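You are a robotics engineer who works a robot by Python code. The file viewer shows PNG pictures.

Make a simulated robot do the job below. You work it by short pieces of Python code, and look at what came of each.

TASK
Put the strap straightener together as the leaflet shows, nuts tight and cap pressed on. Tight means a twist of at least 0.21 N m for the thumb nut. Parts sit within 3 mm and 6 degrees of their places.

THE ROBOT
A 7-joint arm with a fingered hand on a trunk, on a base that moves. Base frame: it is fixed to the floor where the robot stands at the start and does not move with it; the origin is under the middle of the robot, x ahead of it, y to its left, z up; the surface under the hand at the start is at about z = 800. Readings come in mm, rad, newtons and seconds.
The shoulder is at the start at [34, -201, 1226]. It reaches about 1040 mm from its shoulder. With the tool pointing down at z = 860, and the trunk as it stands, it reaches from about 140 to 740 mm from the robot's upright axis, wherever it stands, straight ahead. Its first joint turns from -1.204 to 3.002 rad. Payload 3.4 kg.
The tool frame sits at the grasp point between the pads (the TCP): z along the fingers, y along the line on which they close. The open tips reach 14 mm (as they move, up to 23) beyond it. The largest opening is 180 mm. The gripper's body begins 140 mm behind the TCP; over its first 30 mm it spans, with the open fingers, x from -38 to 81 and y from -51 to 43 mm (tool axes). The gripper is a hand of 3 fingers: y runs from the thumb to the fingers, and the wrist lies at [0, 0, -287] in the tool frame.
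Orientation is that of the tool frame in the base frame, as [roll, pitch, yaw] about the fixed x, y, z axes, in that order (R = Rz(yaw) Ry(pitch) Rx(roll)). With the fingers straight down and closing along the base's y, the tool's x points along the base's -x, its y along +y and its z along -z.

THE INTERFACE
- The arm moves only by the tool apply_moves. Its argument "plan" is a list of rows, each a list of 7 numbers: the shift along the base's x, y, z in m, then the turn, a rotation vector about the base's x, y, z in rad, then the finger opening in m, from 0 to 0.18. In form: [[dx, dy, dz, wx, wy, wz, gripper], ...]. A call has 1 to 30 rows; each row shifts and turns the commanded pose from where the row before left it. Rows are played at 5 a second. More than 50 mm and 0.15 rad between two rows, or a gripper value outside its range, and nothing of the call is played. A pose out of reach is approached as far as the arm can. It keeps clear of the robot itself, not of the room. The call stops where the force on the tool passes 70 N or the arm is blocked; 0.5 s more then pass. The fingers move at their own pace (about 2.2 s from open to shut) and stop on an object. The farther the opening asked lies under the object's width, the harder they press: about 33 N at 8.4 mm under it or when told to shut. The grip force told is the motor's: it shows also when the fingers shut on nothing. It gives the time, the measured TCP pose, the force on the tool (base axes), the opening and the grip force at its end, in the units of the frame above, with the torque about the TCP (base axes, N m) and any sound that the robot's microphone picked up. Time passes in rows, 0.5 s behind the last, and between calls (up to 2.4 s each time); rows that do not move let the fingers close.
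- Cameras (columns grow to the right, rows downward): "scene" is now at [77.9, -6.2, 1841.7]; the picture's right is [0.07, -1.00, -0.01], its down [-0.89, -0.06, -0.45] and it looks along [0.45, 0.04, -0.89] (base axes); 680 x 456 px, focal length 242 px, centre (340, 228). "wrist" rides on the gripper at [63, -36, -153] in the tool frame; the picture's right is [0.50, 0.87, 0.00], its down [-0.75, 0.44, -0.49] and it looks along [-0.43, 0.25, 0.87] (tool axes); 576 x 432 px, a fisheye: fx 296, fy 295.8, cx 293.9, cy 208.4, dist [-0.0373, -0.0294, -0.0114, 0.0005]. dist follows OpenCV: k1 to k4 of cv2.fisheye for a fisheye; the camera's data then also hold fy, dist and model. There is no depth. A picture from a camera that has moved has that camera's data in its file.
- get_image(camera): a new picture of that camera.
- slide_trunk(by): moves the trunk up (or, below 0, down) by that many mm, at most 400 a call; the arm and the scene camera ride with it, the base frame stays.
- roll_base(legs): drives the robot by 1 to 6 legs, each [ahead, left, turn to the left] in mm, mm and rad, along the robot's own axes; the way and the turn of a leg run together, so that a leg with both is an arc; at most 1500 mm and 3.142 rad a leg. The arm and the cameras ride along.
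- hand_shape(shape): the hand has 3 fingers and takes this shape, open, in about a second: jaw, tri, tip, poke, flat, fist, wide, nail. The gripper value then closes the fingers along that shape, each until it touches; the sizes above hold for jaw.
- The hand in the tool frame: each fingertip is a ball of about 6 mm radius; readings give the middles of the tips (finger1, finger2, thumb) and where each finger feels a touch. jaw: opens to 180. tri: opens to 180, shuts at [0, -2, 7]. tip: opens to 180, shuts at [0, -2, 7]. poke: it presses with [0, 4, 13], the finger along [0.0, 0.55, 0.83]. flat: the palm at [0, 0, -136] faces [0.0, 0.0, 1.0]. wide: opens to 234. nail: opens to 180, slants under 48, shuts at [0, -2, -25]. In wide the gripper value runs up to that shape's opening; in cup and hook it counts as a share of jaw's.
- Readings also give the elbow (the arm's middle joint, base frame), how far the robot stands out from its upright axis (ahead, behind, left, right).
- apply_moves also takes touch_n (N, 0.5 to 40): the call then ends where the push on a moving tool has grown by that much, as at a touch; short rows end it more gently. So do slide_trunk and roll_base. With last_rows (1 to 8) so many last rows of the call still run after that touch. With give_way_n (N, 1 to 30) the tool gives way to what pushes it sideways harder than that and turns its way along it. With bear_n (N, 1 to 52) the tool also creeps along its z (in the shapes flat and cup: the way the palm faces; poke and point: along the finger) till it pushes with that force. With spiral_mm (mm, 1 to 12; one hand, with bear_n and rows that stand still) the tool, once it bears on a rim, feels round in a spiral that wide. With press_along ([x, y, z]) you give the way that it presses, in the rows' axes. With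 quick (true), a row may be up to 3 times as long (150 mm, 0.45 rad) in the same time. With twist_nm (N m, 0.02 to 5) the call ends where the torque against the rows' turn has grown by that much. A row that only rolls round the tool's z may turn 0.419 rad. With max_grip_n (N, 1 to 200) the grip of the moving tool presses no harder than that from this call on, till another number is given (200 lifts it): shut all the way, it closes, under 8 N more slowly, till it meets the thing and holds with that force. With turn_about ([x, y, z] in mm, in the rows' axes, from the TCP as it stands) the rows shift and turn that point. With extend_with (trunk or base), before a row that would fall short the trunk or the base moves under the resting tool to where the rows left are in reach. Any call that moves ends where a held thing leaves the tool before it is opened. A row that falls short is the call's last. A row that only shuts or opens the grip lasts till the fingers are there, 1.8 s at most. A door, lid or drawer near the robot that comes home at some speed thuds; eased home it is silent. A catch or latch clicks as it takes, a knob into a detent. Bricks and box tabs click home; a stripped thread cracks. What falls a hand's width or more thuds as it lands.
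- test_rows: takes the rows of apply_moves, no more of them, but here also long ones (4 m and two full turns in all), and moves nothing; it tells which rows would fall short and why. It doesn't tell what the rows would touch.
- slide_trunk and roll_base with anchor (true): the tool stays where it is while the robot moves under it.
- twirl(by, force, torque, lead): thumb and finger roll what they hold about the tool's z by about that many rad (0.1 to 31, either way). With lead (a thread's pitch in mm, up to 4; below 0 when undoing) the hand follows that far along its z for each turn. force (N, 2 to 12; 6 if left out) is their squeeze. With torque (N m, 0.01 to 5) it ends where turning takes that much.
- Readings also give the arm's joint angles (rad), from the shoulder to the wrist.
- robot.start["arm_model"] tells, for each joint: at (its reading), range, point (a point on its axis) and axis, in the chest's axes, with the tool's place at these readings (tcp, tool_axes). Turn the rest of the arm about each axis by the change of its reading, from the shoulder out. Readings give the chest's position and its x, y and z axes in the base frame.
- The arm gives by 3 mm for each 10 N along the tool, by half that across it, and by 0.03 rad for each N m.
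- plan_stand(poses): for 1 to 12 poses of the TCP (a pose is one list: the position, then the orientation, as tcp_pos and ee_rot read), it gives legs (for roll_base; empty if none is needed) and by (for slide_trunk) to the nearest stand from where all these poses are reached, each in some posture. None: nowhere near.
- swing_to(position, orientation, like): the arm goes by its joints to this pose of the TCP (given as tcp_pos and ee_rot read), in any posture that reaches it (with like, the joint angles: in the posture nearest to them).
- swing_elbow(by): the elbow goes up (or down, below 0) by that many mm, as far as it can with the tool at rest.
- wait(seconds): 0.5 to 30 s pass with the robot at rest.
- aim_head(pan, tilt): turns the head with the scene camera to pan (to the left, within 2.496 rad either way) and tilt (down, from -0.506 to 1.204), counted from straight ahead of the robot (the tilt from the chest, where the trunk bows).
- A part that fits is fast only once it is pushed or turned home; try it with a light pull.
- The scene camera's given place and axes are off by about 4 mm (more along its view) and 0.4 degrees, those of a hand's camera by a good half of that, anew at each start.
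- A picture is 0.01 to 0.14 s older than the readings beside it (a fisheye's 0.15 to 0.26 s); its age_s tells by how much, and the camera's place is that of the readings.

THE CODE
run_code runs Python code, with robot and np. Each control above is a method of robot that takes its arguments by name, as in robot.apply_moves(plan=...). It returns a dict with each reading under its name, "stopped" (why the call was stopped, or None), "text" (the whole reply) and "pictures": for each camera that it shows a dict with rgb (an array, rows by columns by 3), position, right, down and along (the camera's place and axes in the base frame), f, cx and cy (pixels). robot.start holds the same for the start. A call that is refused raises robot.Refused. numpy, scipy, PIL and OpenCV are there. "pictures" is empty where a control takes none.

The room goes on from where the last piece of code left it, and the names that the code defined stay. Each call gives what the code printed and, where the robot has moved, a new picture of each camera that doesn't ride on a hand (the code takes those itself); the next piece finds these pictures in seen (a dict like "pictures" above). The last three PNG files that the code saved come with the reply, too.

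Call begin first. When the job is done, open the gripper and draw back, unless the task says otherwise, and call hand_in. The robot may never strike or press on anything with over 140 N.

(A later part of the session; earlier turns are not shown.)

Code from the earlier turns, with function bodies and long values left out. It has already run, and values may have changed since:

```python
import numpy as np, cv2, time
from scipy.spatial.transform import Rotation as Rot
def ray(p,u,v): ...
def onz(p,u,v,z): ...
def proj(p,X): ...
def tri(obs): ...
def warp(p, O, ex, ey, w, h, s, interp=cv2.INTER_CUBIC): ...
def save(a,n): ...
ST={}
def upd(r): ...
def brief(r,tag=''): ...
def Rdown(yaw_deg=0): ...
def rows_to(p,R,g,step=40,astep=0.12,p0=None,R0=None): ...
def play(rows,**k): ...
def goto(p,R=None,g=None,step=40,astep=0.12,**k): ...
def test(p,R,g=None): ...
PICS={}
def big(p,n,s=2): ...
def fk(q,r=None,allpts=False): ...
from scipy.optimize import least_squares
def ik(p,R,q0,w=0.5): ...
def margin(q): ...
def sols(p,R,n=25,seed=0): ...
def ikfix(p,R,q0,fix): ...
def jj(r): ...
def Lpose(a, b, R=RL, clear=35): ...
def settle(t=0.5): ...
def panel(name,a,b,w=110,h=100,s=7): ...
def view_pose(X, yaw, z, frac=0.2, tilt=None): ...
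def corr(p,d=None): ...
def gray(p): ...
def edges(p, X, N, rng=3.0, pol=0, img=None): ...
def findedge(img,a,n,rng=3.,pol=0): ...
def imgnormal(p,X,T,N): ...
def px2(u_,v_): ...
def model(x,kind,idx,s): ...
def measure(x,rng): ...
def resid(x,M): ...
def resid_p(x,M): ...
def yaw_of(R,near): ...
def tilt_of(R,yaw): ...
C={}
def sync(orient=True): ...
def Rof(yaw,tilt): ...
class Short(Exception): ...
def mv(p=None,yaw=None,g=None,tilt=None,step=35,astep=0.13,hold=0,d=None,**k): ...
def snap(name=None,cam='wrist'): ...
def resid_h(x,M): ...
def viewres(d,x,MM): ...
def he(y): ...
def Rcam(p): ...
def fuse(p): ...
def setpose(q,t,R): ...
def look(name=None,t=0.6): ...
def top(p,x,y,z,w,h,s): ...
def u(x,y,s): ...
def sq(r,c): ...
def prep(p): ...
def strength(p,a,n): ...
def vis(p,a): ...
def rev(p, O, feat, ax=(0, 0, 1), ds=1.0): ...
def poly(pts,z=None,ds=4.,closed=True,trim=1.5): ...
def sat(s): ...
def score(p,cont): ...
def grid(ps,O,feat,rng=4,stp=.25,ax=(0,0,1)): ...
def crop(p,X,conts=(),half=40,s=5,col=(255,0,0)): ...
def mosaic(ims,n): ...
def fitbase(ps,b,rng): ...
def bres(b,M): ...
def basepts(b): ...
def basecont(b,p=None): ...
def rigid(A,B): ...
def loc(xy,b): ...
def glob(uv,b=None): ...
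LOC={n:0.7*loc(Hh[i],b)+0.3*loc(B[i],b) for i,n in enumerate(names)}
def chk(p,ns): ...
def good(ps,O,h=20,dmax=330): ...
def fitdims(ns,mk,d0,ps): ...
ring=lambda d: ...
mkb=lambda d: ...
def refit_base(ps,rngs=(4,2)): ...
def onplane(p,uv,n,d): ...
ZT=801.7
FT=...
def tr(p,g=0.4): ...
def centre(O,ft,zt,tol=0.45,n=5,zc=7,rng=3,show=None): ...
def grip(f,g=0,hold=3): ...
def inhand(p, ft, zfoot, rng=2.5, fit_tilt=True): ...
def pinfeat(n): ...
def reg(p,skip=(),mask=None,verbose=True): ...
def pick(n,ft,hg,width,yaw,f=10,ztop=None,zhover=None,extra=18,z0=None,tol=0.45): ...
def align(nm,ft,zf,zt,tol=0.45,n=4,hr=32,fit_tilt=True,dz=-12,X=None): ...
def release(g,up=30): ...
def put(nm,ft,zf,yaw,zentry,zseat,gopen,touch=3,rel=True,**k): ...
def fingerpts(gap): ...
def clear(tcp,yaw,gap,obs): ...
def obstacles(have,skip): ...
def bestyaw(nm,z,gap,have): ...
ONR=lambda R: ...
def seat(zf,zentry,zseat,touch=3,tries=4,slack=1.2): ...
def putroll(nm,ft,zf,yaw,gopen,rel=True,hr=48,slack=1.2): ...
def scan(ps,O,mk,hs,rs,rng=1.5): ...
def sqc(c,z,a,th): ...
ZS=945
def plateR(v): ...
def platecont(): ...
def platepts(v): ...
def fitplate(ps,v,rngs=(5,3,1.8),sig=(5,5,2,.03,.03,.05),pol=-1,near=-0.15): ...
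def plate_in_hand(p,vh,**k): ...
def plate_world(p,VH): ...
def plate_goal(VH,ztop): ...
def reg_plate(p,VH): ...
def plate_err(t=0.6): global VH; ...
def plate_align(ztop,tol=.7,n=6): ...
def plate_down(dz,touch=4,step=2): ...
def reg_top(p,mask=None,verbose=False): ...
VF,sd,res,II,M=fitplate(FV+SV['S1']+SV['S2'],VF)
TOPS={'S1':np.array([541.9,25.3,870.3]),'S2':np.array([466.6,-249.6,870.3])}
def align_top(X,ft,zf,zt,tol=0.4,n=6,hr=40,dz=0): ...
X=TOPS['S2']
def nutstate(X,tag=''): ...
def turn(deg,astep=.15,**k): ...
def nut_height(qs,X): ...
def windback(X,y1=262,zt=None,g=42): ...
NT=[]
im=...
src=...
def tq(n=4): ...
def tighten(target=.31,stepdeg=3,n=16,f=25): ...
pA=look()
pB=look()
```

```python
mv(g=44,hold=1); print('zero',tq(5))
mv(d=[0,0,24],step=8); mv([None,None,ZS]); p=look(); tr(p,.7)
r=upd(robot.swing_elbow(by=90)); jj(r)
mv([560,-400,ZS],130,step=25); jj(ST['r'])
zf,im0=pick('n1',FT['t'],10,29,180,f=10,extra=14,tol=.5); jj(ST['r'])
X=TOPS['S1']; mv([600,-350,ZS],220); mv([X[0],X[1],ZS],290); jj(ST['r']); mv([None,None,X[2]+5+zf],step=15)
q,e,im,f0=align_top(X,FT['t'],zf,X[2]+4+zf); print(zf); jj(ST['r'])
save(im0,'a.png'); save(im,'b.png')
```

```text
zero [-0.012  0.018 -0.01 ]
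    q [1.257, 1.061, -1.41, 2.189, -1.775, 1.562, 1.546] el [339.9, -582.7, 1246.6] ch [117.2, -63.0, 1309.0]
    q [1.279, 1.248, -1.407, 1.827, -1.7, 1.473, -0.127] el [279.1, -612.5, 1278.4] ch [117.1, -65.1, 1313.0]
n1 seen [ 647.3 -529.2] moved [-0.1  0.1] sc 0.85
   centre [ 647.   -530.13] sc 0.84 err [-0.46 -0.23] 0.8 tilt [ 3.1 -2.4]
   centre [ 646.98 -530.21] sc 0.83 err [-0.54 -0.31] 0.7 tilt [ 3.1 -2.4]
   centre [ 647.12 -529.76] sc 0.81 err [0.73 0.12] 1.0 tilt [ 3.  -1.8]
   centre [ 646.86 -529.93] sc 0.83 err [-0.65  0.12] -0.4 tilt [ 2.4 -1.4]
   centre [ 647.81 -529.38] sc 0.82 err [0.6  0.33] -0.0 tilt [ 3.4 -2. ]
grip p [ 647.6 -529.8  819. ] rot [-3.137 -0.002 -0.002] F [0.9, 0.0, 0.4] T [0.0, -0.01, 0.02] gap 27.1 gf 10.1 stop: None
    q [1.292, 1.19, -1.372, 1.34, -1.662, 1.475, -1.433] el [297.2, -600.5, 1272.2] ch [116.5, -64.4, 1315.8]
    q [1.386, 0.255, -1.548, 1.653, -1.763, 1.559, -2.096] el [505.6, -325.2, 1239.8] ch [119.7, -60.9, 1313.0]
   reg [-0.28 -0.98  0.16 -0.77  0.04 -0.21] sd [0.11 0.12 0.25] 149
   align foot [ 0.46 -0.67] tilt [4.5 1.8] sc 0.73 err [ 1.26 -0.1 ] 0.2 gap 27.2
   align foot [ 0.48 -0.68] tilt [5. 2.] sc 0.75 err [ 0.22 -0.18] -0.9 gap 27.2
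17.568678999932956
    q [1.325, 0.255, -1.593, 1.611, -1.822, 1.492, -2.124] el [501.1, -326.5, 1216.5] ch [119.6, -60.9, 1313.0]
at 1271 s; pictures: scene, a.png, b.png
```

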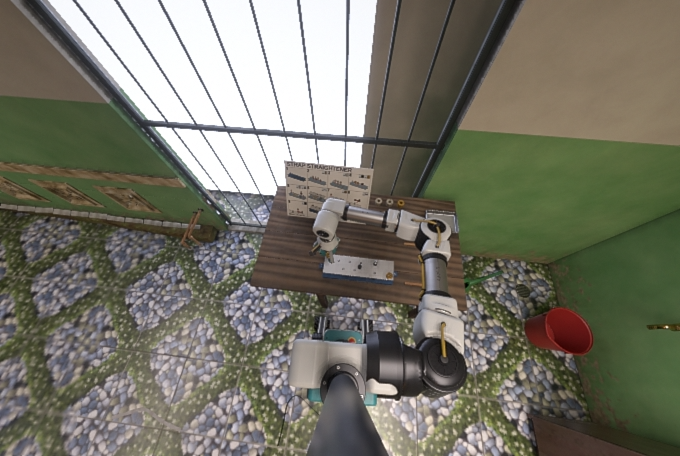

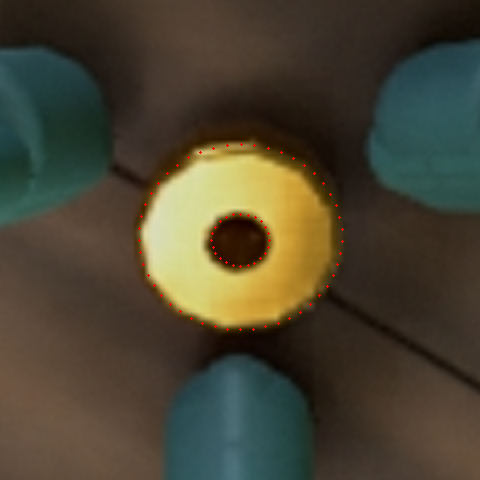

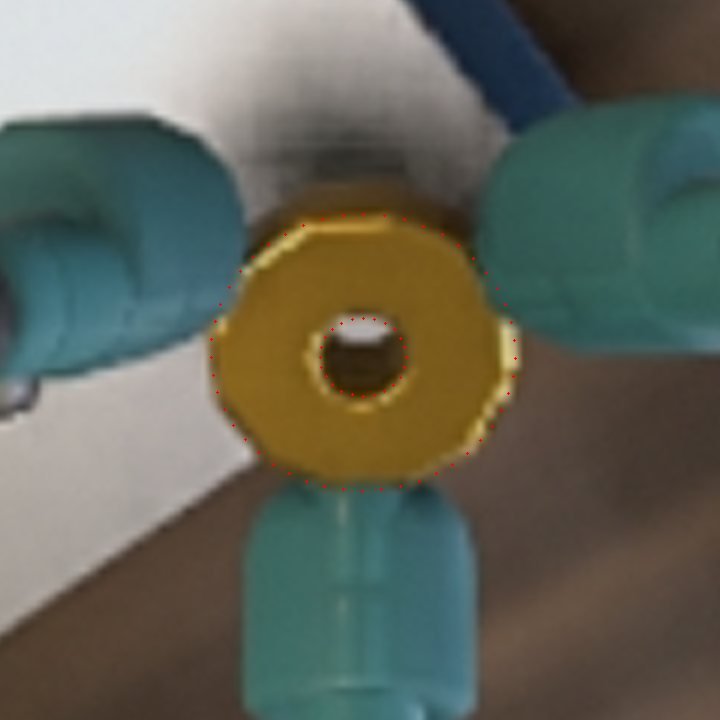

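```python
r=mv(d=[0,0,-18],step=1,touch_n=2.5); q,im=nutstate(X)
assert q['t'][2]-zf<864
if not r['stopped']:
    r=mv(d=[0,0,-4],step=1,touch_n=2.5); q,im=nutstate(X)
for i in range(3):
    r=turn(88,bear_n=3,twist_nm=0.12,max_grip_n=14); q,im=nutstate(X)
    if r['stopped']: break
NT=[]
if not r['stopped']:
  for k in range(3):
    T,q=windback(X,290); NT.append(T[2])
    r=grip(14)
    r=turn(264,bear_n=3,twist_nm=0.12,max_grip_n=14); q,im=nutstate(X)
    if r['stopped']: break
print(np.round(NT,2)); jj(ST['r']); save(im,'a.png')
```

```text
yaw 290 tcp [  1.   -0.1 877.1] foot [  0.4  -0.1 859.5] F [0.42, -0.84, 1.79] T [0.04, 0.01, 0.02] gap 27.3 9.3 j7 -2.131
   ! ["stopped in row 3: the force on the tool changed by as much as was asked; the commanded pose now lies on the row's line, as far along as the tool got"]
 yaw 290 tcp [  0.8  -0.3 877.1] foot [  0.4  -0.3 859.5] F [0.85, -0.25, 1.8] T [0.01, 0.01, 0.03] gap 27.3 6.7 j7 -2.131
   turn end T [0.0, 0.05, 0.03] F [-3.1, -1.3, 2.6]
 yaw 202 tcp [ -0.6  -1.4 875.2] foot [ -1.8  -1.7 857.7] F [-3.34, -0.15, 2.28] T [-0.06, 0.04, 0.01] gap 27.9 13.7 j7 -0.627
   turn end T [0.04, 0.06, 0.01] F [-2.9, 1.9, 2.0]
 yaw 114 tcp [ -0.9   0.3 875.3] foot [ -1.6   0.9 857.8] F [-2.96, 1.68, 1.97] T [-0.01, 0.03, 0.01] gap 27.8 13.8 j7 0.853
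   turn end T [0.04, 0.0, 0.0] F [-1.4, 2.9, 1.4]
 yaw 26 tcp [  0.5   0.5 875.4] foot [  0.4   1.3 857.9] F [-0.69, 2.66, 2.27] T [0.04, 0.02, 0.07] gap 27.5 13.8 j7 2.288
   nut top [ -0.32   0.03 875.53] res 0.48
grip p [540.4  25.9 876.2] rot [-3.14  -0.003  1.917] F [-0.3, 0.1, -0.3] T [0.03, 0.0, 0.04] gap 27.3 gf 10.2 stop: None
   turn end T [0.0, 0.0, 0.0] F [1.0, 0.7, 2.7]
 yaw 26 tcp [ -0.   -0.  874.4] foot [  0.4   1.2 856.9] F [2.43, 0.59, 2.38] T [-0.02, -0.04, 0.05] gap 27.4 14.0 j7 2.361
   nut top [ -0.2    0.31 874.01] res 0.43
grip p [541.1  25.5 875.4] rot [-3.138 -0.001  1.919] F [-1.9, -2.2, -0.7] T [-0.01, -0.01, 0.04] gap 25.6 gf 13.3 stop: None
   turn end T [0.05, 0.0, -0.06] F [0.8, -2.2, 3.2]
 yaw 26 tcp [  0.4  -1.1 874.1] foot [  0.2   1.  856.5] F [1.01, -2.34, 3.12] T [0.0, 0.05, 0.03] gap 25.6 14.0 j7 2.377
   nut top [ -0.25   0.21 873.27] res 0.5
grip p [540.5  25.4 875.4] rot [-3.14   0.     1.915] F [-1.0, 0.0, 0.1] T [0.02, 0.07, -0.01] gap 25.0 gf 9.6 stop: None
   turn end T [-0.01, 0.03, 0.02] F [0.0, 0.6, 2.2]
 yaw 26 tcp [ -0.4   0.  873.5] foot [  0.2   0.8 856. ] F [0.66, 0.53, 3.41] T [-0.02, 0.0, 0.02] gap 25.9 14.2 j7 2.388
[875.53 874.01 873.27]
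    q [1.056, 0.237, -1.302, 1.609, -2.08, 1.707, 2.388] el [466.7, -319.3, 1129.4] ch [117.4, -60.3, 1313.9]
at 1355 s; pictures: scene, a.png
```

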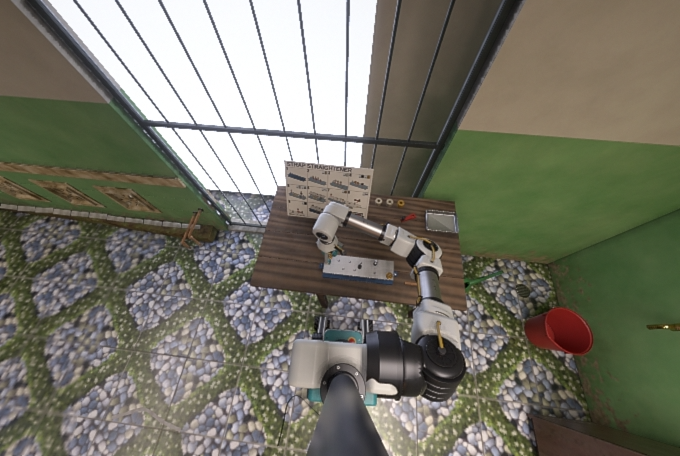

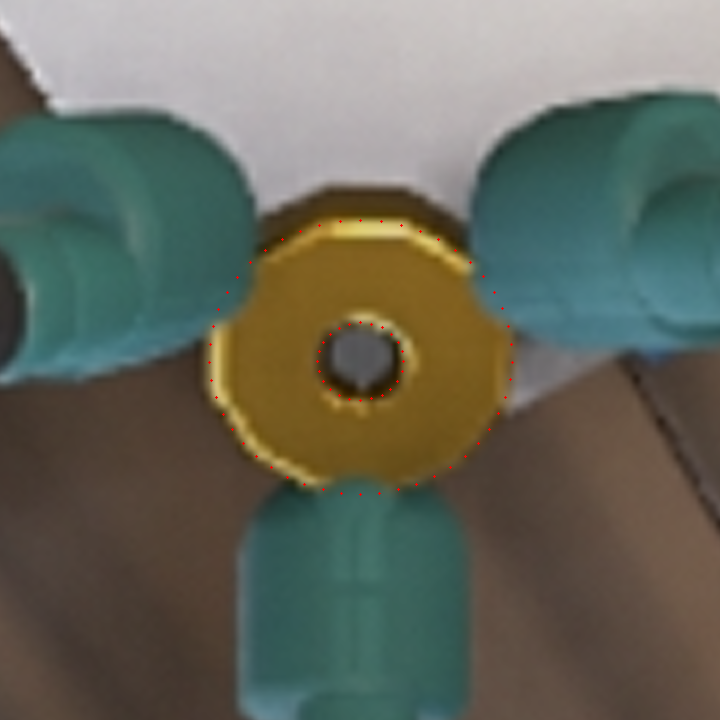

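```python
for k in range(3):
    T,q=windback(X,290); NT.append(T[2])
    r=grip(18)
    for j in range(3):
        r=turn(88,astep=.07,bear_n=2,twist_nm=0.12,max_grip_n=18); q,im=nutstate(X)
        if r['stopped']: break
    if r['stopped']: break
print(np.round(NT,2)); save(im,'a.png'); jj(ST['r']); print(tq(4))
```

```text
nut top [ -0.23   0.19 872.31] res 0.34
grip p [540.5  27.2 874.3] rot [-3.139 -0.007  1.91 ] F [-1.6, -0.9, 0.9] T [-0.02, 0.01, -0.01] gap 25.4 gf 12.8 stop: None
   turn end T [0.05, 0.03, 0.08] F [0.3, 3.4, 1.5]
 yaw 202 tcp [ -0.5  -0.  872.1] foot [ -0.6  -0.5 854.5] F [-0.07, 3.58, 1.96] T [0.03, -0.03, 0.01] gap 26.2 18.5 j7 -0.586
   turn end T [-0.04, -0.01, 0.02] F [1.4, 0.6, 0.6]
 yaw 114 tcp [ -0.1  -0.  872.4] foot [ -1.3   0.8 854.8] F [1.45, -0.36, 0.5] T [-0.01, 0.0, 0.03] gap 27.0 12.5 j7 0.913
   turn end T [0.0, -0.04, 0.02] F [-0.6, -1.6, 2.8]
 yaw 26 tcp [ -0.6  -0.4 872. ] foot [  0.4   1.1 854.4] F [0.61, -1.03, 2.3] T [-0.04, -0.03, 0.04] gap 26.5 18.2 j7 2.386
   nut top [ -0.22   0.15 871.45] res 0.23
grip p [542.1  25.6 872.3] rot [ 3.14  -0.006  1.914] F [-0.8, -0.3, -0.5] T [0.03, -0.02, 0.01] gap 24.7 gf 12.3 stop: None
   turn end T [0.0, -0.09, 0.04] F [0.4, -0.3, 2.1]
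 yaw 202 tcp [ -1.1  -0.6 870.8] foot [ -0.5  -1.1 853.2] F [0.64, 0.13, 2.09] T [0.01, -0.01, 0.02] gap 25.0 18.0 j7 -0.588
   ! ['stopped in row 18: the torque grew by the amount asked; the commanded pose is now the measured one']
   turn end T [-0.02, 0.01, 0.1] F [1.0, 0.0, 0.5]
 yaw 134 tcp [ -1.2   0.2 870.9] foot [ -2.5   0.5 853.4] F [-0.13, 0.43, 0.48] T [0.02, 0.01, 0.09] gap 25.2 18.3 j7 0.567
[875.53 874.01 873.27 872.31 871.45]
    q [1.237, 0.253, -1.536, 1.595, -1.906, 1.525, 0.567] el [489.6, -323.8, 1185.1] ch [119.3, -60.6, 1312.7]
[ 0.01 -0.01  0.1 ]
at 1413 s; pictures: scene, a.png
```

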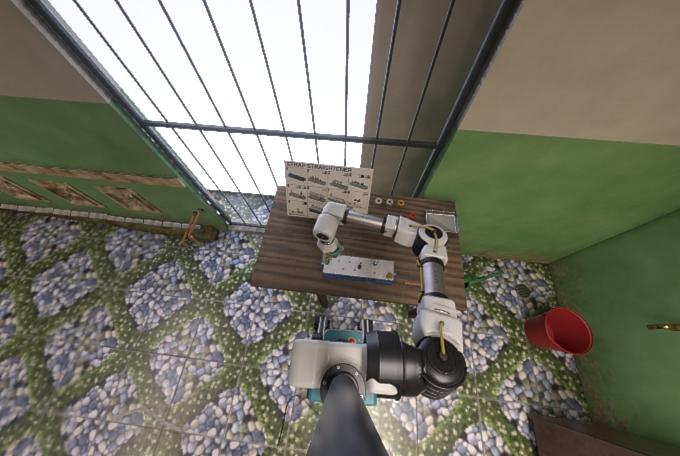

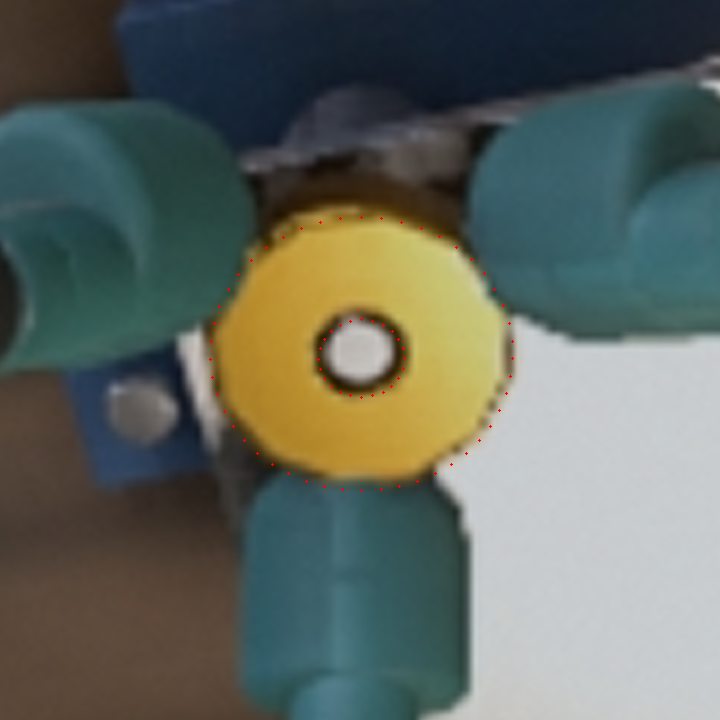

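```python
mv(d=[0.4,0,0.5])
T=tighten(target=.305,stepdeg=5,n=17); print(tq(6)); print(ST['r']['text'])
pB=look(); save(top(reg_top(pB),X[0],X[1],870.7,50,50,12),'a.png')
```

```text
yaw 129.1 meas 129.6 T [-0.007  0.003  0.153] end 0.17 F [-0.34, 2.42, 0.51] gap 25.5 24.5
   yaw 124.1 meas 124.7 T [-0.01   0.01   0.197] end 0.18 F [0.71, -0.2, -0.26] gap 25.8 25.7
   yaw 119.1 meas 119.6 T [-0.013  0.037  0.183] end 0.24 F [-2.39, -0.62, -0.05] gap 25.7 25.4
   yaw 114.1 meas 114.4 T [0.007 0.03  0.223] end 0.23 F [-2.65, -0.36, 0.41] gap 25.9 24.9
   yaw 109.1 meas 109.6 T [-0.003 -0.01   0.223] end 0.2 F [-0.22, -0.3, -0.23] gap 25.2 25.1
   yaw 104.1 meas 104.5 T [-0.013  0.01   0.24 ] end 0.3 F [0.14, -0.58, -0.21] gap 25.6 25.2
   yaw 99.1 meas 99.6 T [ 0.007 -0.017  0.27 ] end 0.28 F [-0.24, 1.05, 0.19] gap 25.2 24.8
   yaw 94.1 meas 94.6 T [ 0.01 -0.01  0.31] end 0.29 F [0.11, -0.07, -0.08] gap 25.1 25.0
[-0.023 -0.     0.29 ]
time: 1440.0
tcp_pos: [541.9, 26.1, 871.8]
ee_rot: [-3.138, 0.001, -1.49]
force: [-0.3, -0.8, 0.4]
mean force: [0.11, 0.09, -0.16]
ft_torque: [-0.02, -0.02, 0.31]
finger_gap: 25.3
gripper_force: 24.6
shape: tip
fingertips: [[15.3, 8.9, 7.3], [-15.5, 8.9, 6.9], [0.2, -18.1, 6.7]]
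touch: [[13.0, 8.2, 6.9], [-12.3, 6.4, 7.2], [1.2, -14.2, 7.5]]
joint angles: [1.183, 0.25, -1.468, 1.6, -1.96, 1.581, 1.243]
elbow: [486.3, -323.6, 1168.0]
trunk travel left (down, up): [-419.0, 123.0]
robot x, y, heading: [108.6, -57.7, -0.01]
stands out: [538.0, 285.0, 271.0, 334.0]
chest position: [119.7, -60.7, 1312.6]
chest axes: [[0.9999, -0.0062, -0.0132], [0.0063, 1.0, 0.0021], [0.0132, -0.0021, 0.9999]]
head pan, tilt: [0.068, 1.1]
at 1441 s; pictures: scene, a.png
```

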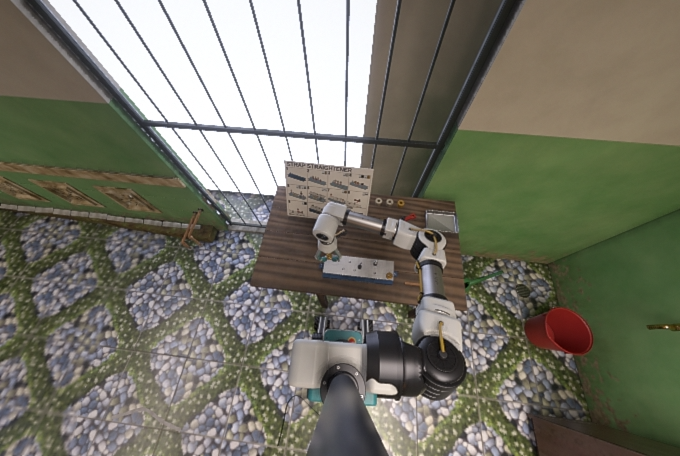

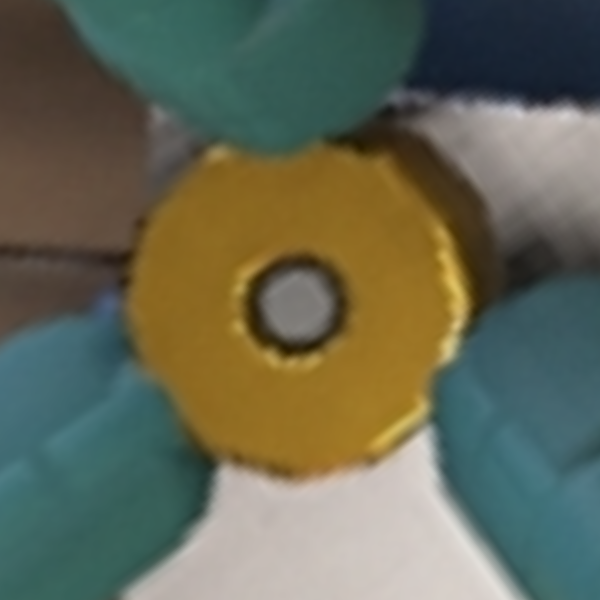

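```python
T=tighten(target=.3,stepdeg=5,n=1); print(tq(5))
mv(g=44,hold=1); print('zero',tq(4))
mv(d=[0,0,24],step=8); mv([None,None,ZS]); p=look(); tr(p,.7)
XD=glob(LOC['D']); DV2=[]; mv(g=150)
for yaw,fr in ((100,.35),(190,.35),(100,.1),(10,.35)):
    p_,R_=view_pose([XD[0],XD[1],890],yaw,925,fr); mv(p_,yaw); p=look(); tr(p); DV2.append(p)
VF,sd,res,II,M=fitplate(DV2,VF); print(VF)
DV2=[reg_top(p,verbose=True) for p in DV2]
print('shoulder',scan(DV2,XD,lambda h,R:[('c',h,R,(-2,2),32)],np.arange(59,66.),[7.25,7.5,7.75,8]))
print('tip',scan(DV2,XD,lambda h,R:[('c',h,R,'all',16)],np.arange(83,89.),[2,2.25,2.5])); print(XD)
save(mosaic([top(q,XD[0],XD[1],815.7+74,30,30,16) for q in DV2],2),'a.png')
CV=[PICS['R4'],PICS['R5']]; mv([None,None,ZS]); mv([680,-300,ZS],40)
for yaw,X_,fr in ((30,[795,-365,815],.15),(100,[795,-365,815],.4),(-40,[790,-340,815],.45),(-30,[759,-260,815],.5),(90,[759,-262,815],.5)):
    p_,R_=view_pose(X_,yaw,875,fr); t=test(p_,R_).split('\n')[0]
    if 'every' not in t: print(yaw,t[:100]); continue
    mv(p_,yaw); p=look(); tr(p); CV.append(p)
save(mosaic([top(p,795,-365,814,120,120,4.4) for p in CV[:6]],3),'b.png')
save(mosaic([crop(p,[759,-260,810],half=25,s=8) for p in CV[1:]],3),'c.png')
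```

```text
yaw 89.1 meas 89.8 T [-0.013 -0.027  0.3  ] end 0.29 F [0.77, -0.22, 0.12] gap 25.2 25.3
[ 0.    -0.016  0.31 ]
zero [ 0.01  -0.007  0.005]
[ 504.133 -112.634  856.269    0.       0.006   -1.63 ]
   reg [ 0.44 -0.35 -0.39 -0.24 -0.17  0.22] sd [0.12 0.14 0.2 ] 220
   reg [-0.27 -0.52  0.51  0.68 -0.09  0.7 ] sd [0.12 0.15 0.19] 183
   reg [-0.06  0.16 -0.13 -0.03 -0.04  0.41] sd [0.11 0.14 0.17] 227
   reg [ 0.11  0.62 -0.2  -0.34  0.23 -0.77] sd [0.11 0.14 0.19] 232
shoulder [(0.664, 65.0, 7.25, [521.02, -188.15]), (0.659, 64.0, 7.25, [521.01, -188.04]), (0.659, 65.0, 7.5, [521.09, -188.22])]
tip [(0.738, 84.0, 2.25, [521.12, -188.0]), (0.736, 85.0, 2.25, [521.21, -188.05]), (0.727, 85.0, 2.0, [521.14, -188.09])]
[ 521.473 -187.477  815.703]
at 1488 s; pictures: scene, a.png, b.png, c.png
```

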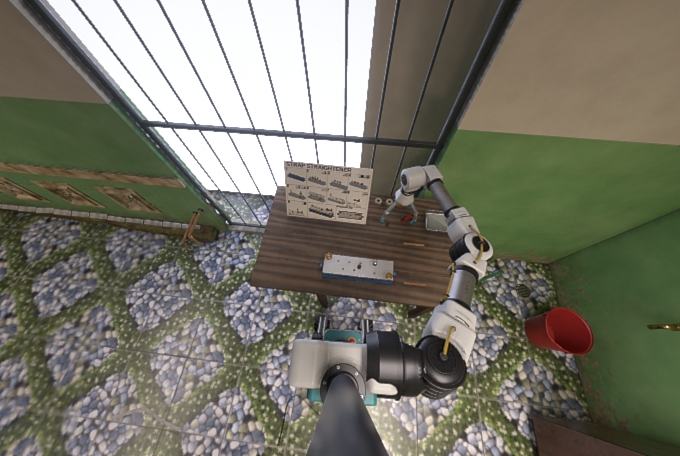

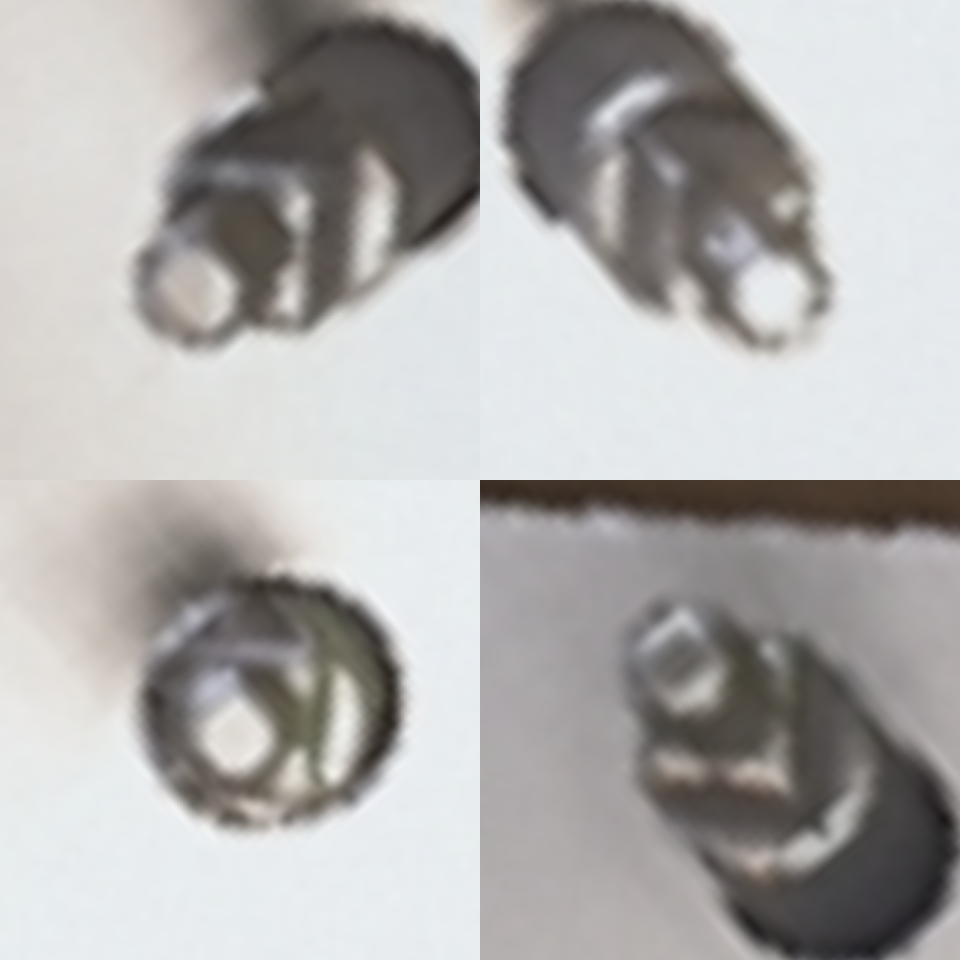

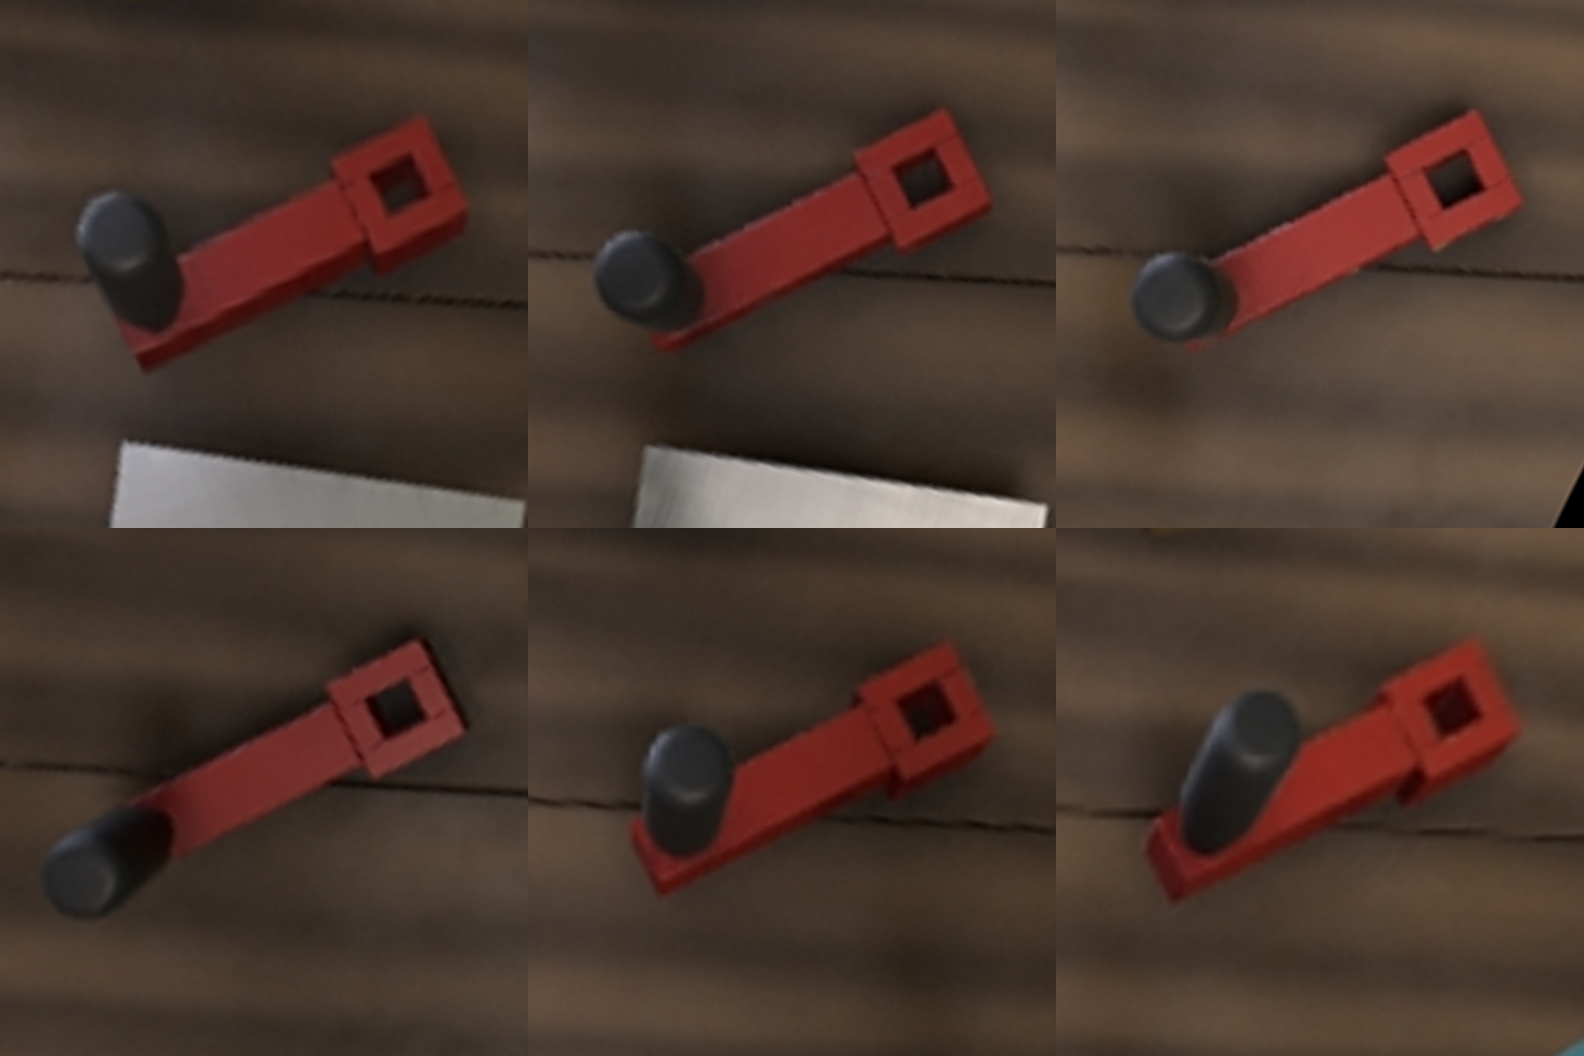

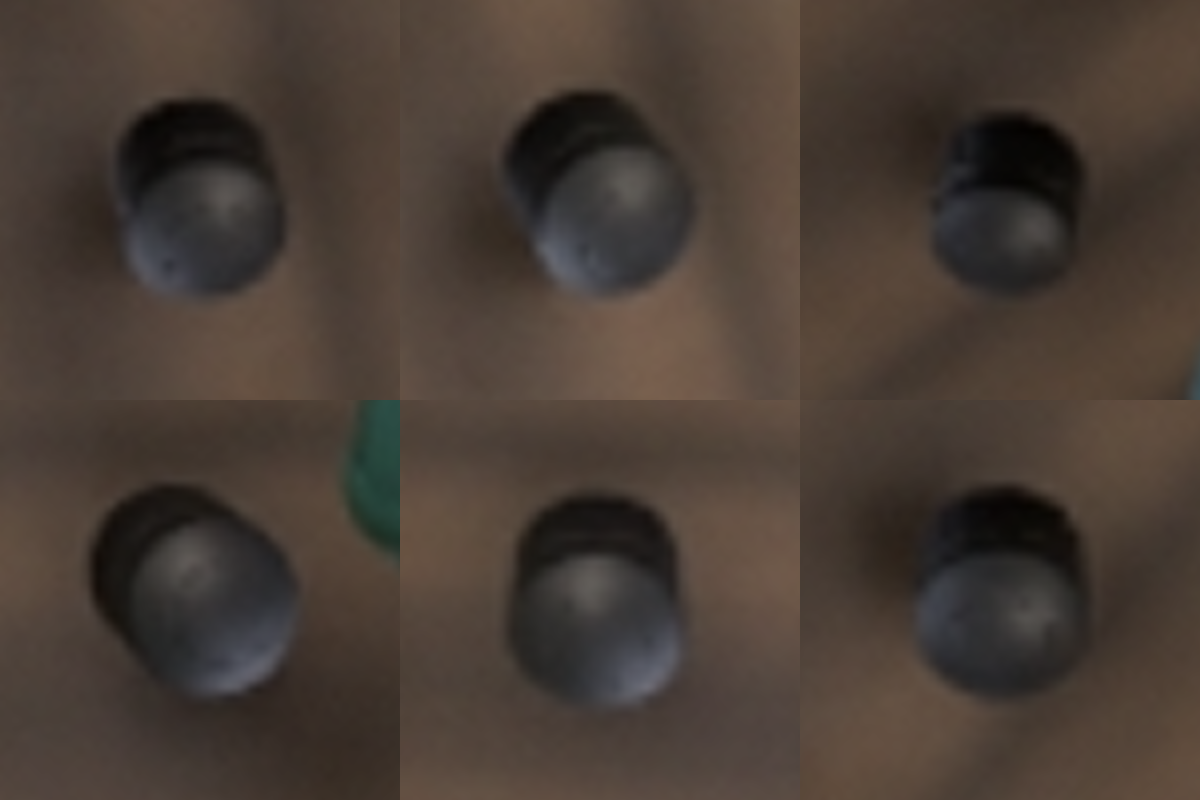

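```python
src=r'''
CK=dict(h=12.,a=12.,b=5.5,w=8.,ha=10.)
def crankpts(v,K=None):
    K=CK if K is None else K
    sqr=lambda a,z:[[-a,-a,z],[a,-a,z],[a,a,z],[-a,a,z]]
    A=poly([[K['a'],K['a'],K['h']],[-K['a'],K['a'],K['h']],[-K['a'],-K['a'],K['h']],[K['a'],-K['a'],K['h']]],ds=1.5,closed=False)
    B=poly(sqr(K['b'],K['h']),ds=.8,trim=1)
    L=poly([[52,K['w'],K['ha']],[14,K['w'],K['ha']]],ds=2,closed=False); R_=poly([[14,-K['w'],K['ha']],[52,-K['w'],K['ha']]],ds=2,closed=False)
    X=np.vstack([A[0],B[0],L[0],R_[0]]); T=np.vstack([A[1],B[1],L[1],R_[1]]); N=np.vstack([A[2],-B[2],L[2],R_[2]])
    R=plateR(v); return R.apply(X)+v[:3],R.apply(T),R.apply(N)
def redimg(p):
    a=p['rgb'].astype(float); return np.clip(a[...,0]-.5*(a[...,1]+a[...,2]),0,200)
def crankmeas(ps,v,rng):
    M=[]
    for p in ps:
        prep(p); X,T,N=crankpts(v); a,n=imgnormal(p,X,T,N); e,st,ok=findedge(redimg(p),a,n,rng,-1)
        w=X-p['position']; w/=np.linalg.norm(w,axis=1)[:,None]
        ok&=vis(p,a)&(st>4); M.append((p,ok,e,n,np.where((w*N).sum(1)>0,1,.45)))
    return M
def fitcrank(ps,v,rngs=(5,3,1.8),sig=(5,5,.4,.01,.01,.1)):
    v0=np.array(v,float); v=v0.copy(); sig=np.array(sig)
    for rng in rngs:
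        M=crankmeas(ps,v,rng)
        def f(v):
            X=crankpts(v)[0]; return np.concatenate([(w*sq(((proj(p,X)-e)*n).sum(1),.4))[ok]*.6 for p,ok,e,n,w in M]+[(v-v0)/sig])
        s=least_squares(f,v,x_scale=[1,1,1,.01,.01,.01]); v=s.x
    return v,np.median(np.abs(s.fun)),len(s.fun)
'''
open('h22.py','w').write(src); exec(src)
vc=np.array([813.8,-395,ZT,0,0,np.radians(116)])
vc,m,n_=fitcrank(CV[:6],vc,sig=(5,5,.01,.0001,.0001,.1)); print(vc,m,n_)
for it in range(2):
    M=crankmeas(CV[:6],vc,2); ks=list(CK)
    def f(y):
        v=vc.copy(); v[[0,1,5]]=y[:3]; X=crankpts(v,dict(zip(ks,y[3:])))[0]
        return np.concatenate([(w*sq(((proj(p,X)-e)*n).sum(1),.4))[ok] for p,ok,e,n,w in M]) if len(X)==len(M[0][1]) else None
    # keep the sample count fixed
    X0=crankpts(np.zeros(6))[0]; nA=len(poly([[12,12,0],[-12,12,0],[-12,-12,0],[12,-12,0]],ds=1.5,closed=False)[0])
    grp=np.where(np.abs(X0[:,2]-CK['ha'])<1e-6,2,np.where(np.abs(X0[:,:2]).max(1)<8,1,0))
    def f(y):
        X=X0.copy(); X[grp==0,:2]*=y[4]/CK['a']; X[grp==1,:2]*=y[5]/CK['b']; X[grp==2,1]*=y[6]/CK['w']; X[grp<2,2]=y[3]; X[grp==2,2]=y[7]
        X=Rot.from_euler('z',y[2]).apply(X)+[y[0],y[1],ZT]
        return np.concatenate([(w*sq(((proj(p,X)-e)*n).sum(1),.4))[ok] for p,ok,e,n,w in M])
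    y=least_squares(f,[vc[0],vc[1],vc[5]]+[CK[k] for k in ks]).x; print(y)
    vc[[0,1,5]]=y[:3]; CK.update(dict(zip(ks,y[3:])))
save(mosaic([crop(p,crankpts(vc)[0].mean(0),[crankpts(vc)],half=50,s=5) for p in CV[:6]],3),'a.png')
O=np.array([759.3,-259.6,ZT])
a=scan(CV[1:],O,lambda h,R:[('c',h,R,'all',32),('s',2,h-1,R,6),('c',0,R,'near',32)],np.arange(11,20.),[7.5,8,8.5,9],2.5); print(a)
```

```text
[ 813.911 -395.372  801.701    0.       0.       2.03 ] 0.3110472787218646 777
[ 813.872 -395.293    2.032   11.781   12.135    5.168    8.215   10.135]
[ 813.883 -395.297    2.032   11.757   12.137    5.158    8.233   10.065]
[(0.448, 15.0, 8.5, [758.42, -260.39]), (0.445, 16.0, 8.5, [758.4, -260.63]), (0.43, 14.0, 8.5, [758.54, -260.11])]
at 1488 s; pictures: a.png
```

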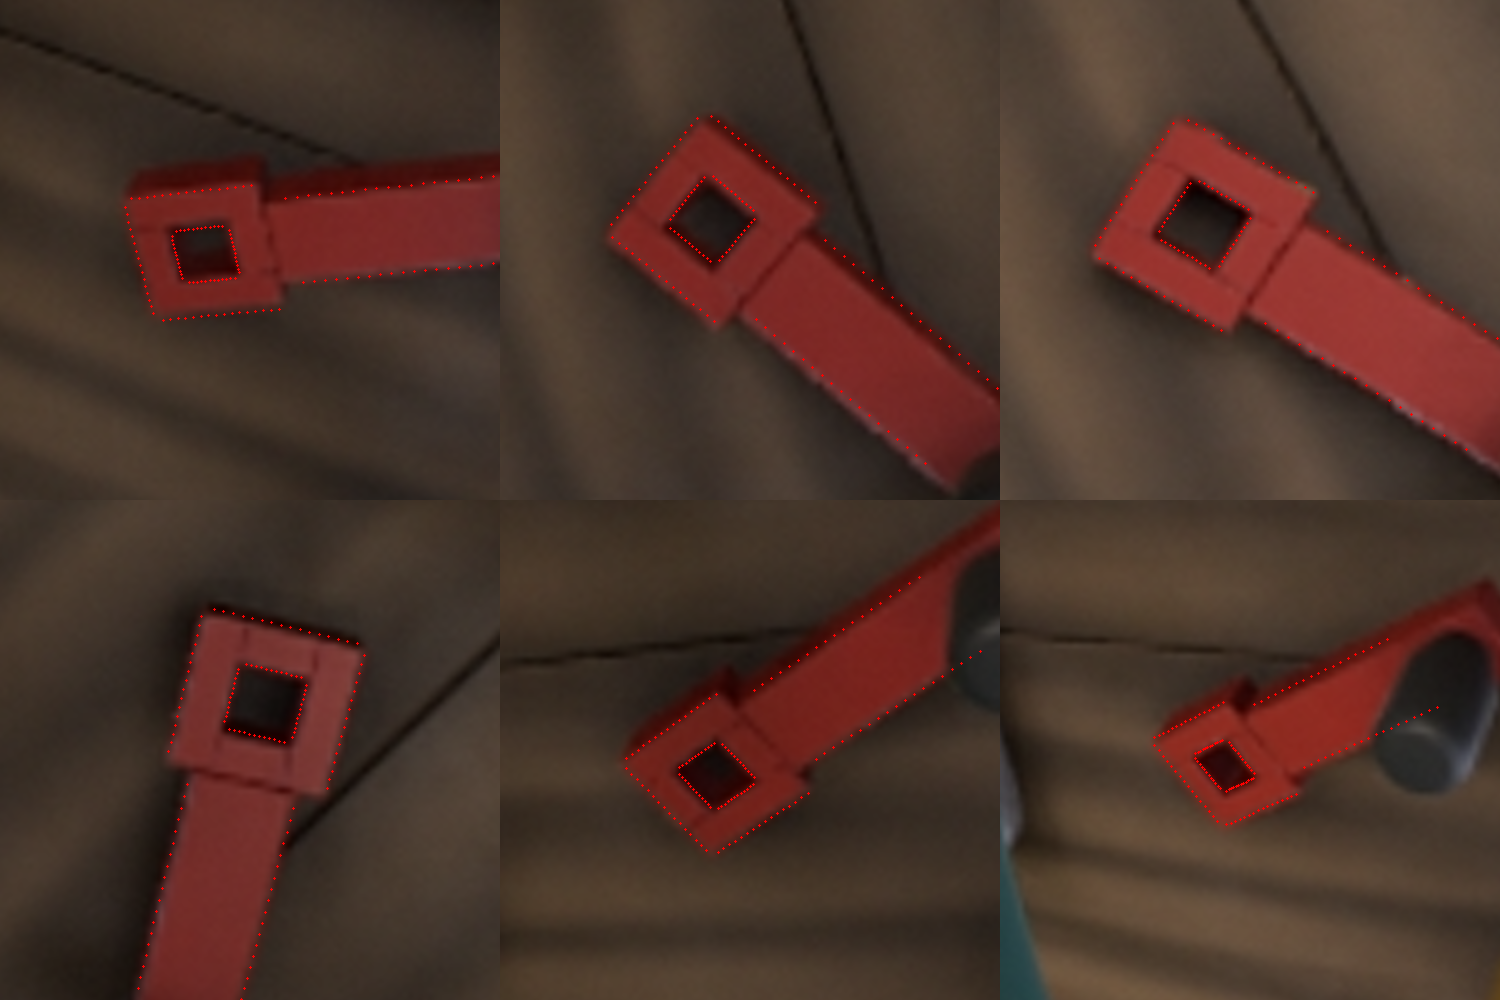

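```python
def crank_grip_pt(v,xc=3.2): return v[:2]+xc*np.array([np.cos(v[5]),np.sin(v[5])])
G=crank_grip_pt(vc); yw=np.degrees(vc[5])-90
mv([None,None,900]); mv([G[0],G[1],880],yw,g=46); mv([None,None,835],step=10); jj(ST['r'])
for zt in (835,822,817.5,817.5,817.5):
    p=look(); vc,m,n_=fitcrank([p],vc,sig=(3,3,.01,.0001,.0001,.05)); G=crank_grip_pt(vc)
    e=G-(p['t']+p['Rt'].apply([0,0,7]))[:2]; ey=np.degrees(vc[5])-90-yaw_of(p['Rt'],C['yaw']); print(vc,e,ey,p['t'][2])
    if zt<818 and np.linalg.norm(e)<.5 and abs(p['t'][2]-817.2)<.8: break
    r=mv(C['p']+[*(e*.85),zt-p['t'][2]],C['yaw']+ey*.8,step=3,touch_n=3)
im0=crop(p,p['t']+[0,0,-5],[crankpts(vc)],half=80,s=4)
r=grip(12); print(r['text'])
p=look(); v1,m,n_=fitcrank([p],vc,sig=(3,3,.3,.01,.01,.1)); print(v1,m)
save(np.hstack([im0,crop(p,p['t']+[0,0,-5],[crankpts(v1)],half=80,s=4)]),'a.png')
```

```text
q [1.222, 0.525, -1.234, 0.562, -1.862, 1.386, 1.115] el [462.3, -425.6, 1201.7] ch [119.2, -63.5, 1312.3]
[ 814.315 -395.442  801.701    0.       0.       2.028] [ 0.481 -0.091] -0.24414326781705498 835.3739195812511
[ 814.254 -396.668  801.701    0.       0.       2.026] [-0.741 -1.034] -0.32320394335391356 834.6520418558956
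[ 813.633 -396.389  801.701    0.       0.       2.025] [-0.563  1.069] 0.20275629688379126 820.9628899065867
[ 814.034 -396.57   801.701    0.       0.       2.024] [0.569 0.292] 0.16129312202142643 817.453372518509
[ 814.219 -395.908  801.701    0.       0.       2.026] [-0.121 -0.845] -0.3263157625438886 817.3309059086434
grip p [ 812.1 -392.7  818.6] rot [ 3.141 -0.005 -2.69 ] F [0.1, 1.2, -0.6] T [0.02, 0.03, 0.0] gap 23.4 gf 12.0 stop: None
time: 1502.0
tcp_pos: [812.1, -392.7, 818.6]
ee_rot: [3.141, -0.005, -2.69]
force: [0.1, 1.2, -0.6]
mean force: [0.06, 0.07, -0.12]
ft_torque: [0.02, 0.03, 0.0]
finger_gap: 23.4
gripper_force: 12.0
shape: tip
fingertips: [[16.5, 9.2, 6.6], [-14.6, 8.4, 7.1], [-0.9, -13.4, 5.3]]
touch: [[12.9, 9.3, 6.1], [-11.0, 7.8, 7.1], [0.6, -10.3, 6.8]]
joint angles: [1.208, 0.497, -1.237, 0.508, -1.866, 1.36, 1.101]
elbow: [461.0, -418.8, 1196.7]
joints allow a turn about the tool's z of: [1.92, -4.014]
trunk travel left (down, up): [-419.0, 123.0]
robot x, y, heading: [108.6, -57.7, -0.01]
stands out: [748.0, 286.0, 271.0, 459.0]
chest position: [119.3, -63.3, 1312.3]
chest axes: [[0.9999, -0.0062, -0.0135], [0.0063, 1.0, 0.0045], [0.0135, -0.0046, 0.9999]]
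head pan, tilt: [0.068, 1.1]
[ 813.225 -396.401  801.72     0.      -0.003    2.028] 0.32455565529688346
at 1503 s; pictures: scene, a.png
```

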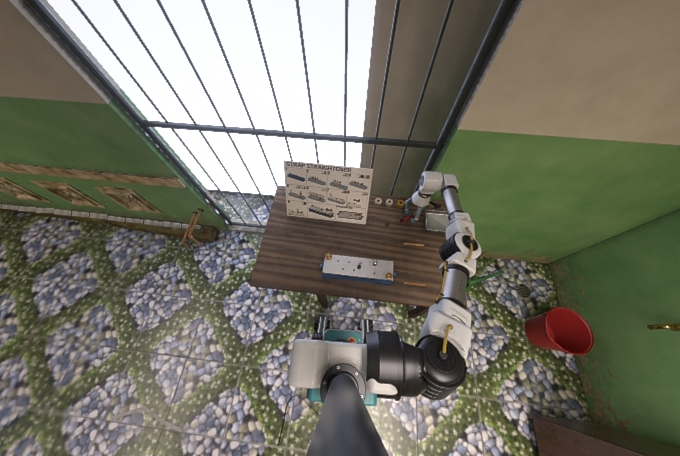

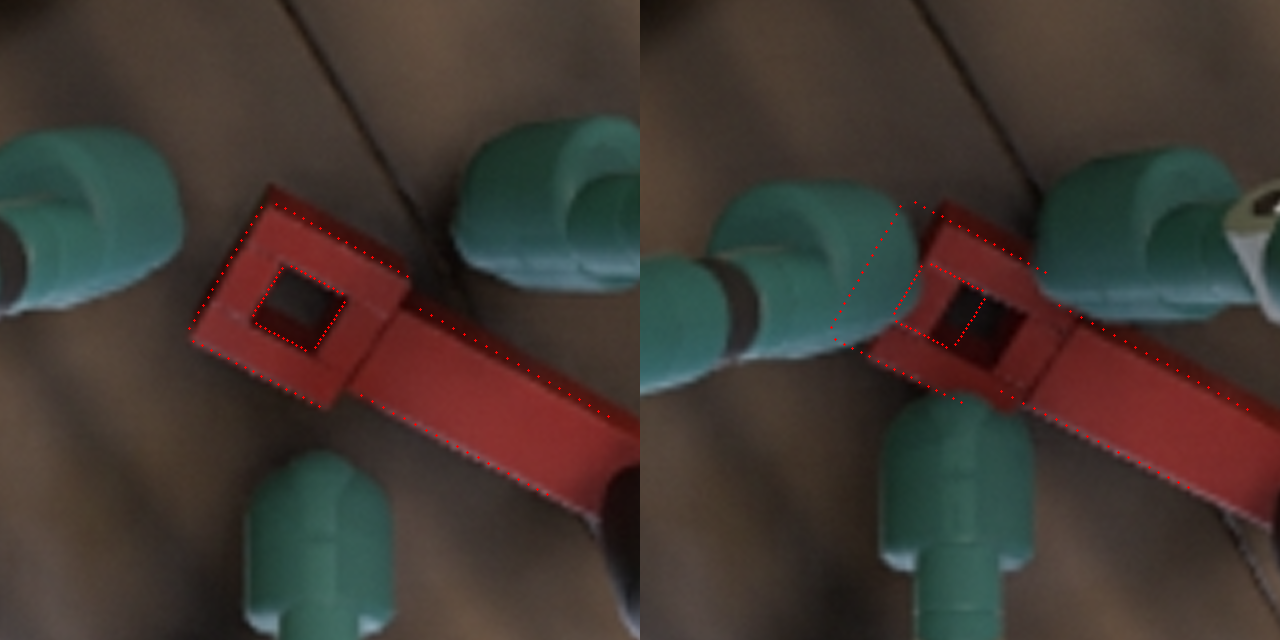

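```python
v1=vc.copy(); v1[:2]+=6*np.array([np.cos(vc[5]),np.sin(vc[5])]); v1,m,n_=fitcrank([p],v1,sig=(3,3,.3,.01,.01,.1)); print(v1,m,n_)
Rh=Rdown(0)*p['Rt'].inv(); CH=np.r_[Rh.apply(v1[:3]-p['t']),0,0,(Rh*plateR(v1)).as_euler('ZYX')[0]]
def crank_in_hand(p,ch,**k):
    q=setpose(prep(p),[0,0,0],Rdown(0)); return fitcrank([q],ch,**k)+(q,)
print(CH)
mv(d=[0,0,6],step=2)
for i in range(4):
    p=look(t=1.5); CH,m,n_,q=crank_in_hand(p,CH,sig=(2,2,.3,.03,.03,.05)); print(CH,round(m,2),n_,ST['r']['mean force'],ST['r']['finger_gap'],ST['r']['gripper_force'])
save(crop(q,[0,20,-10],[crankpts(CH)],half=110,s=4),'a.png')
```

```text
[ 810.476 -390.806  801.743    0.      -0.003    2.031] 0.3704280184431378 111
[ -0.187   2.466 -17.236   0.      0.      1.579]
[ -0.096   3.282 -17.185  -0.009  -0.019   1.587] 0.38 104 [0.12, 0.02, -0.46] 22.7 11.9
[ -0.095   3.221 -17.148  -0.011  -0.032   1.586] 0.38 101 [-0.18, -0.11, -0.63] 22.2 12.3
[ -0.142   3.162 -17.125  -0.009  -0.038   1.584] 0.33 101 [0.01, -0.02, -0.1] 22.2 12.4
[ -0.076   3.157 -17.11   -0.008  -0.037   1.586] 0.4 102 [0.07, -0.03, -0.3] 22.2 11.9
at 1510 s; pictures: scene, a.png
```

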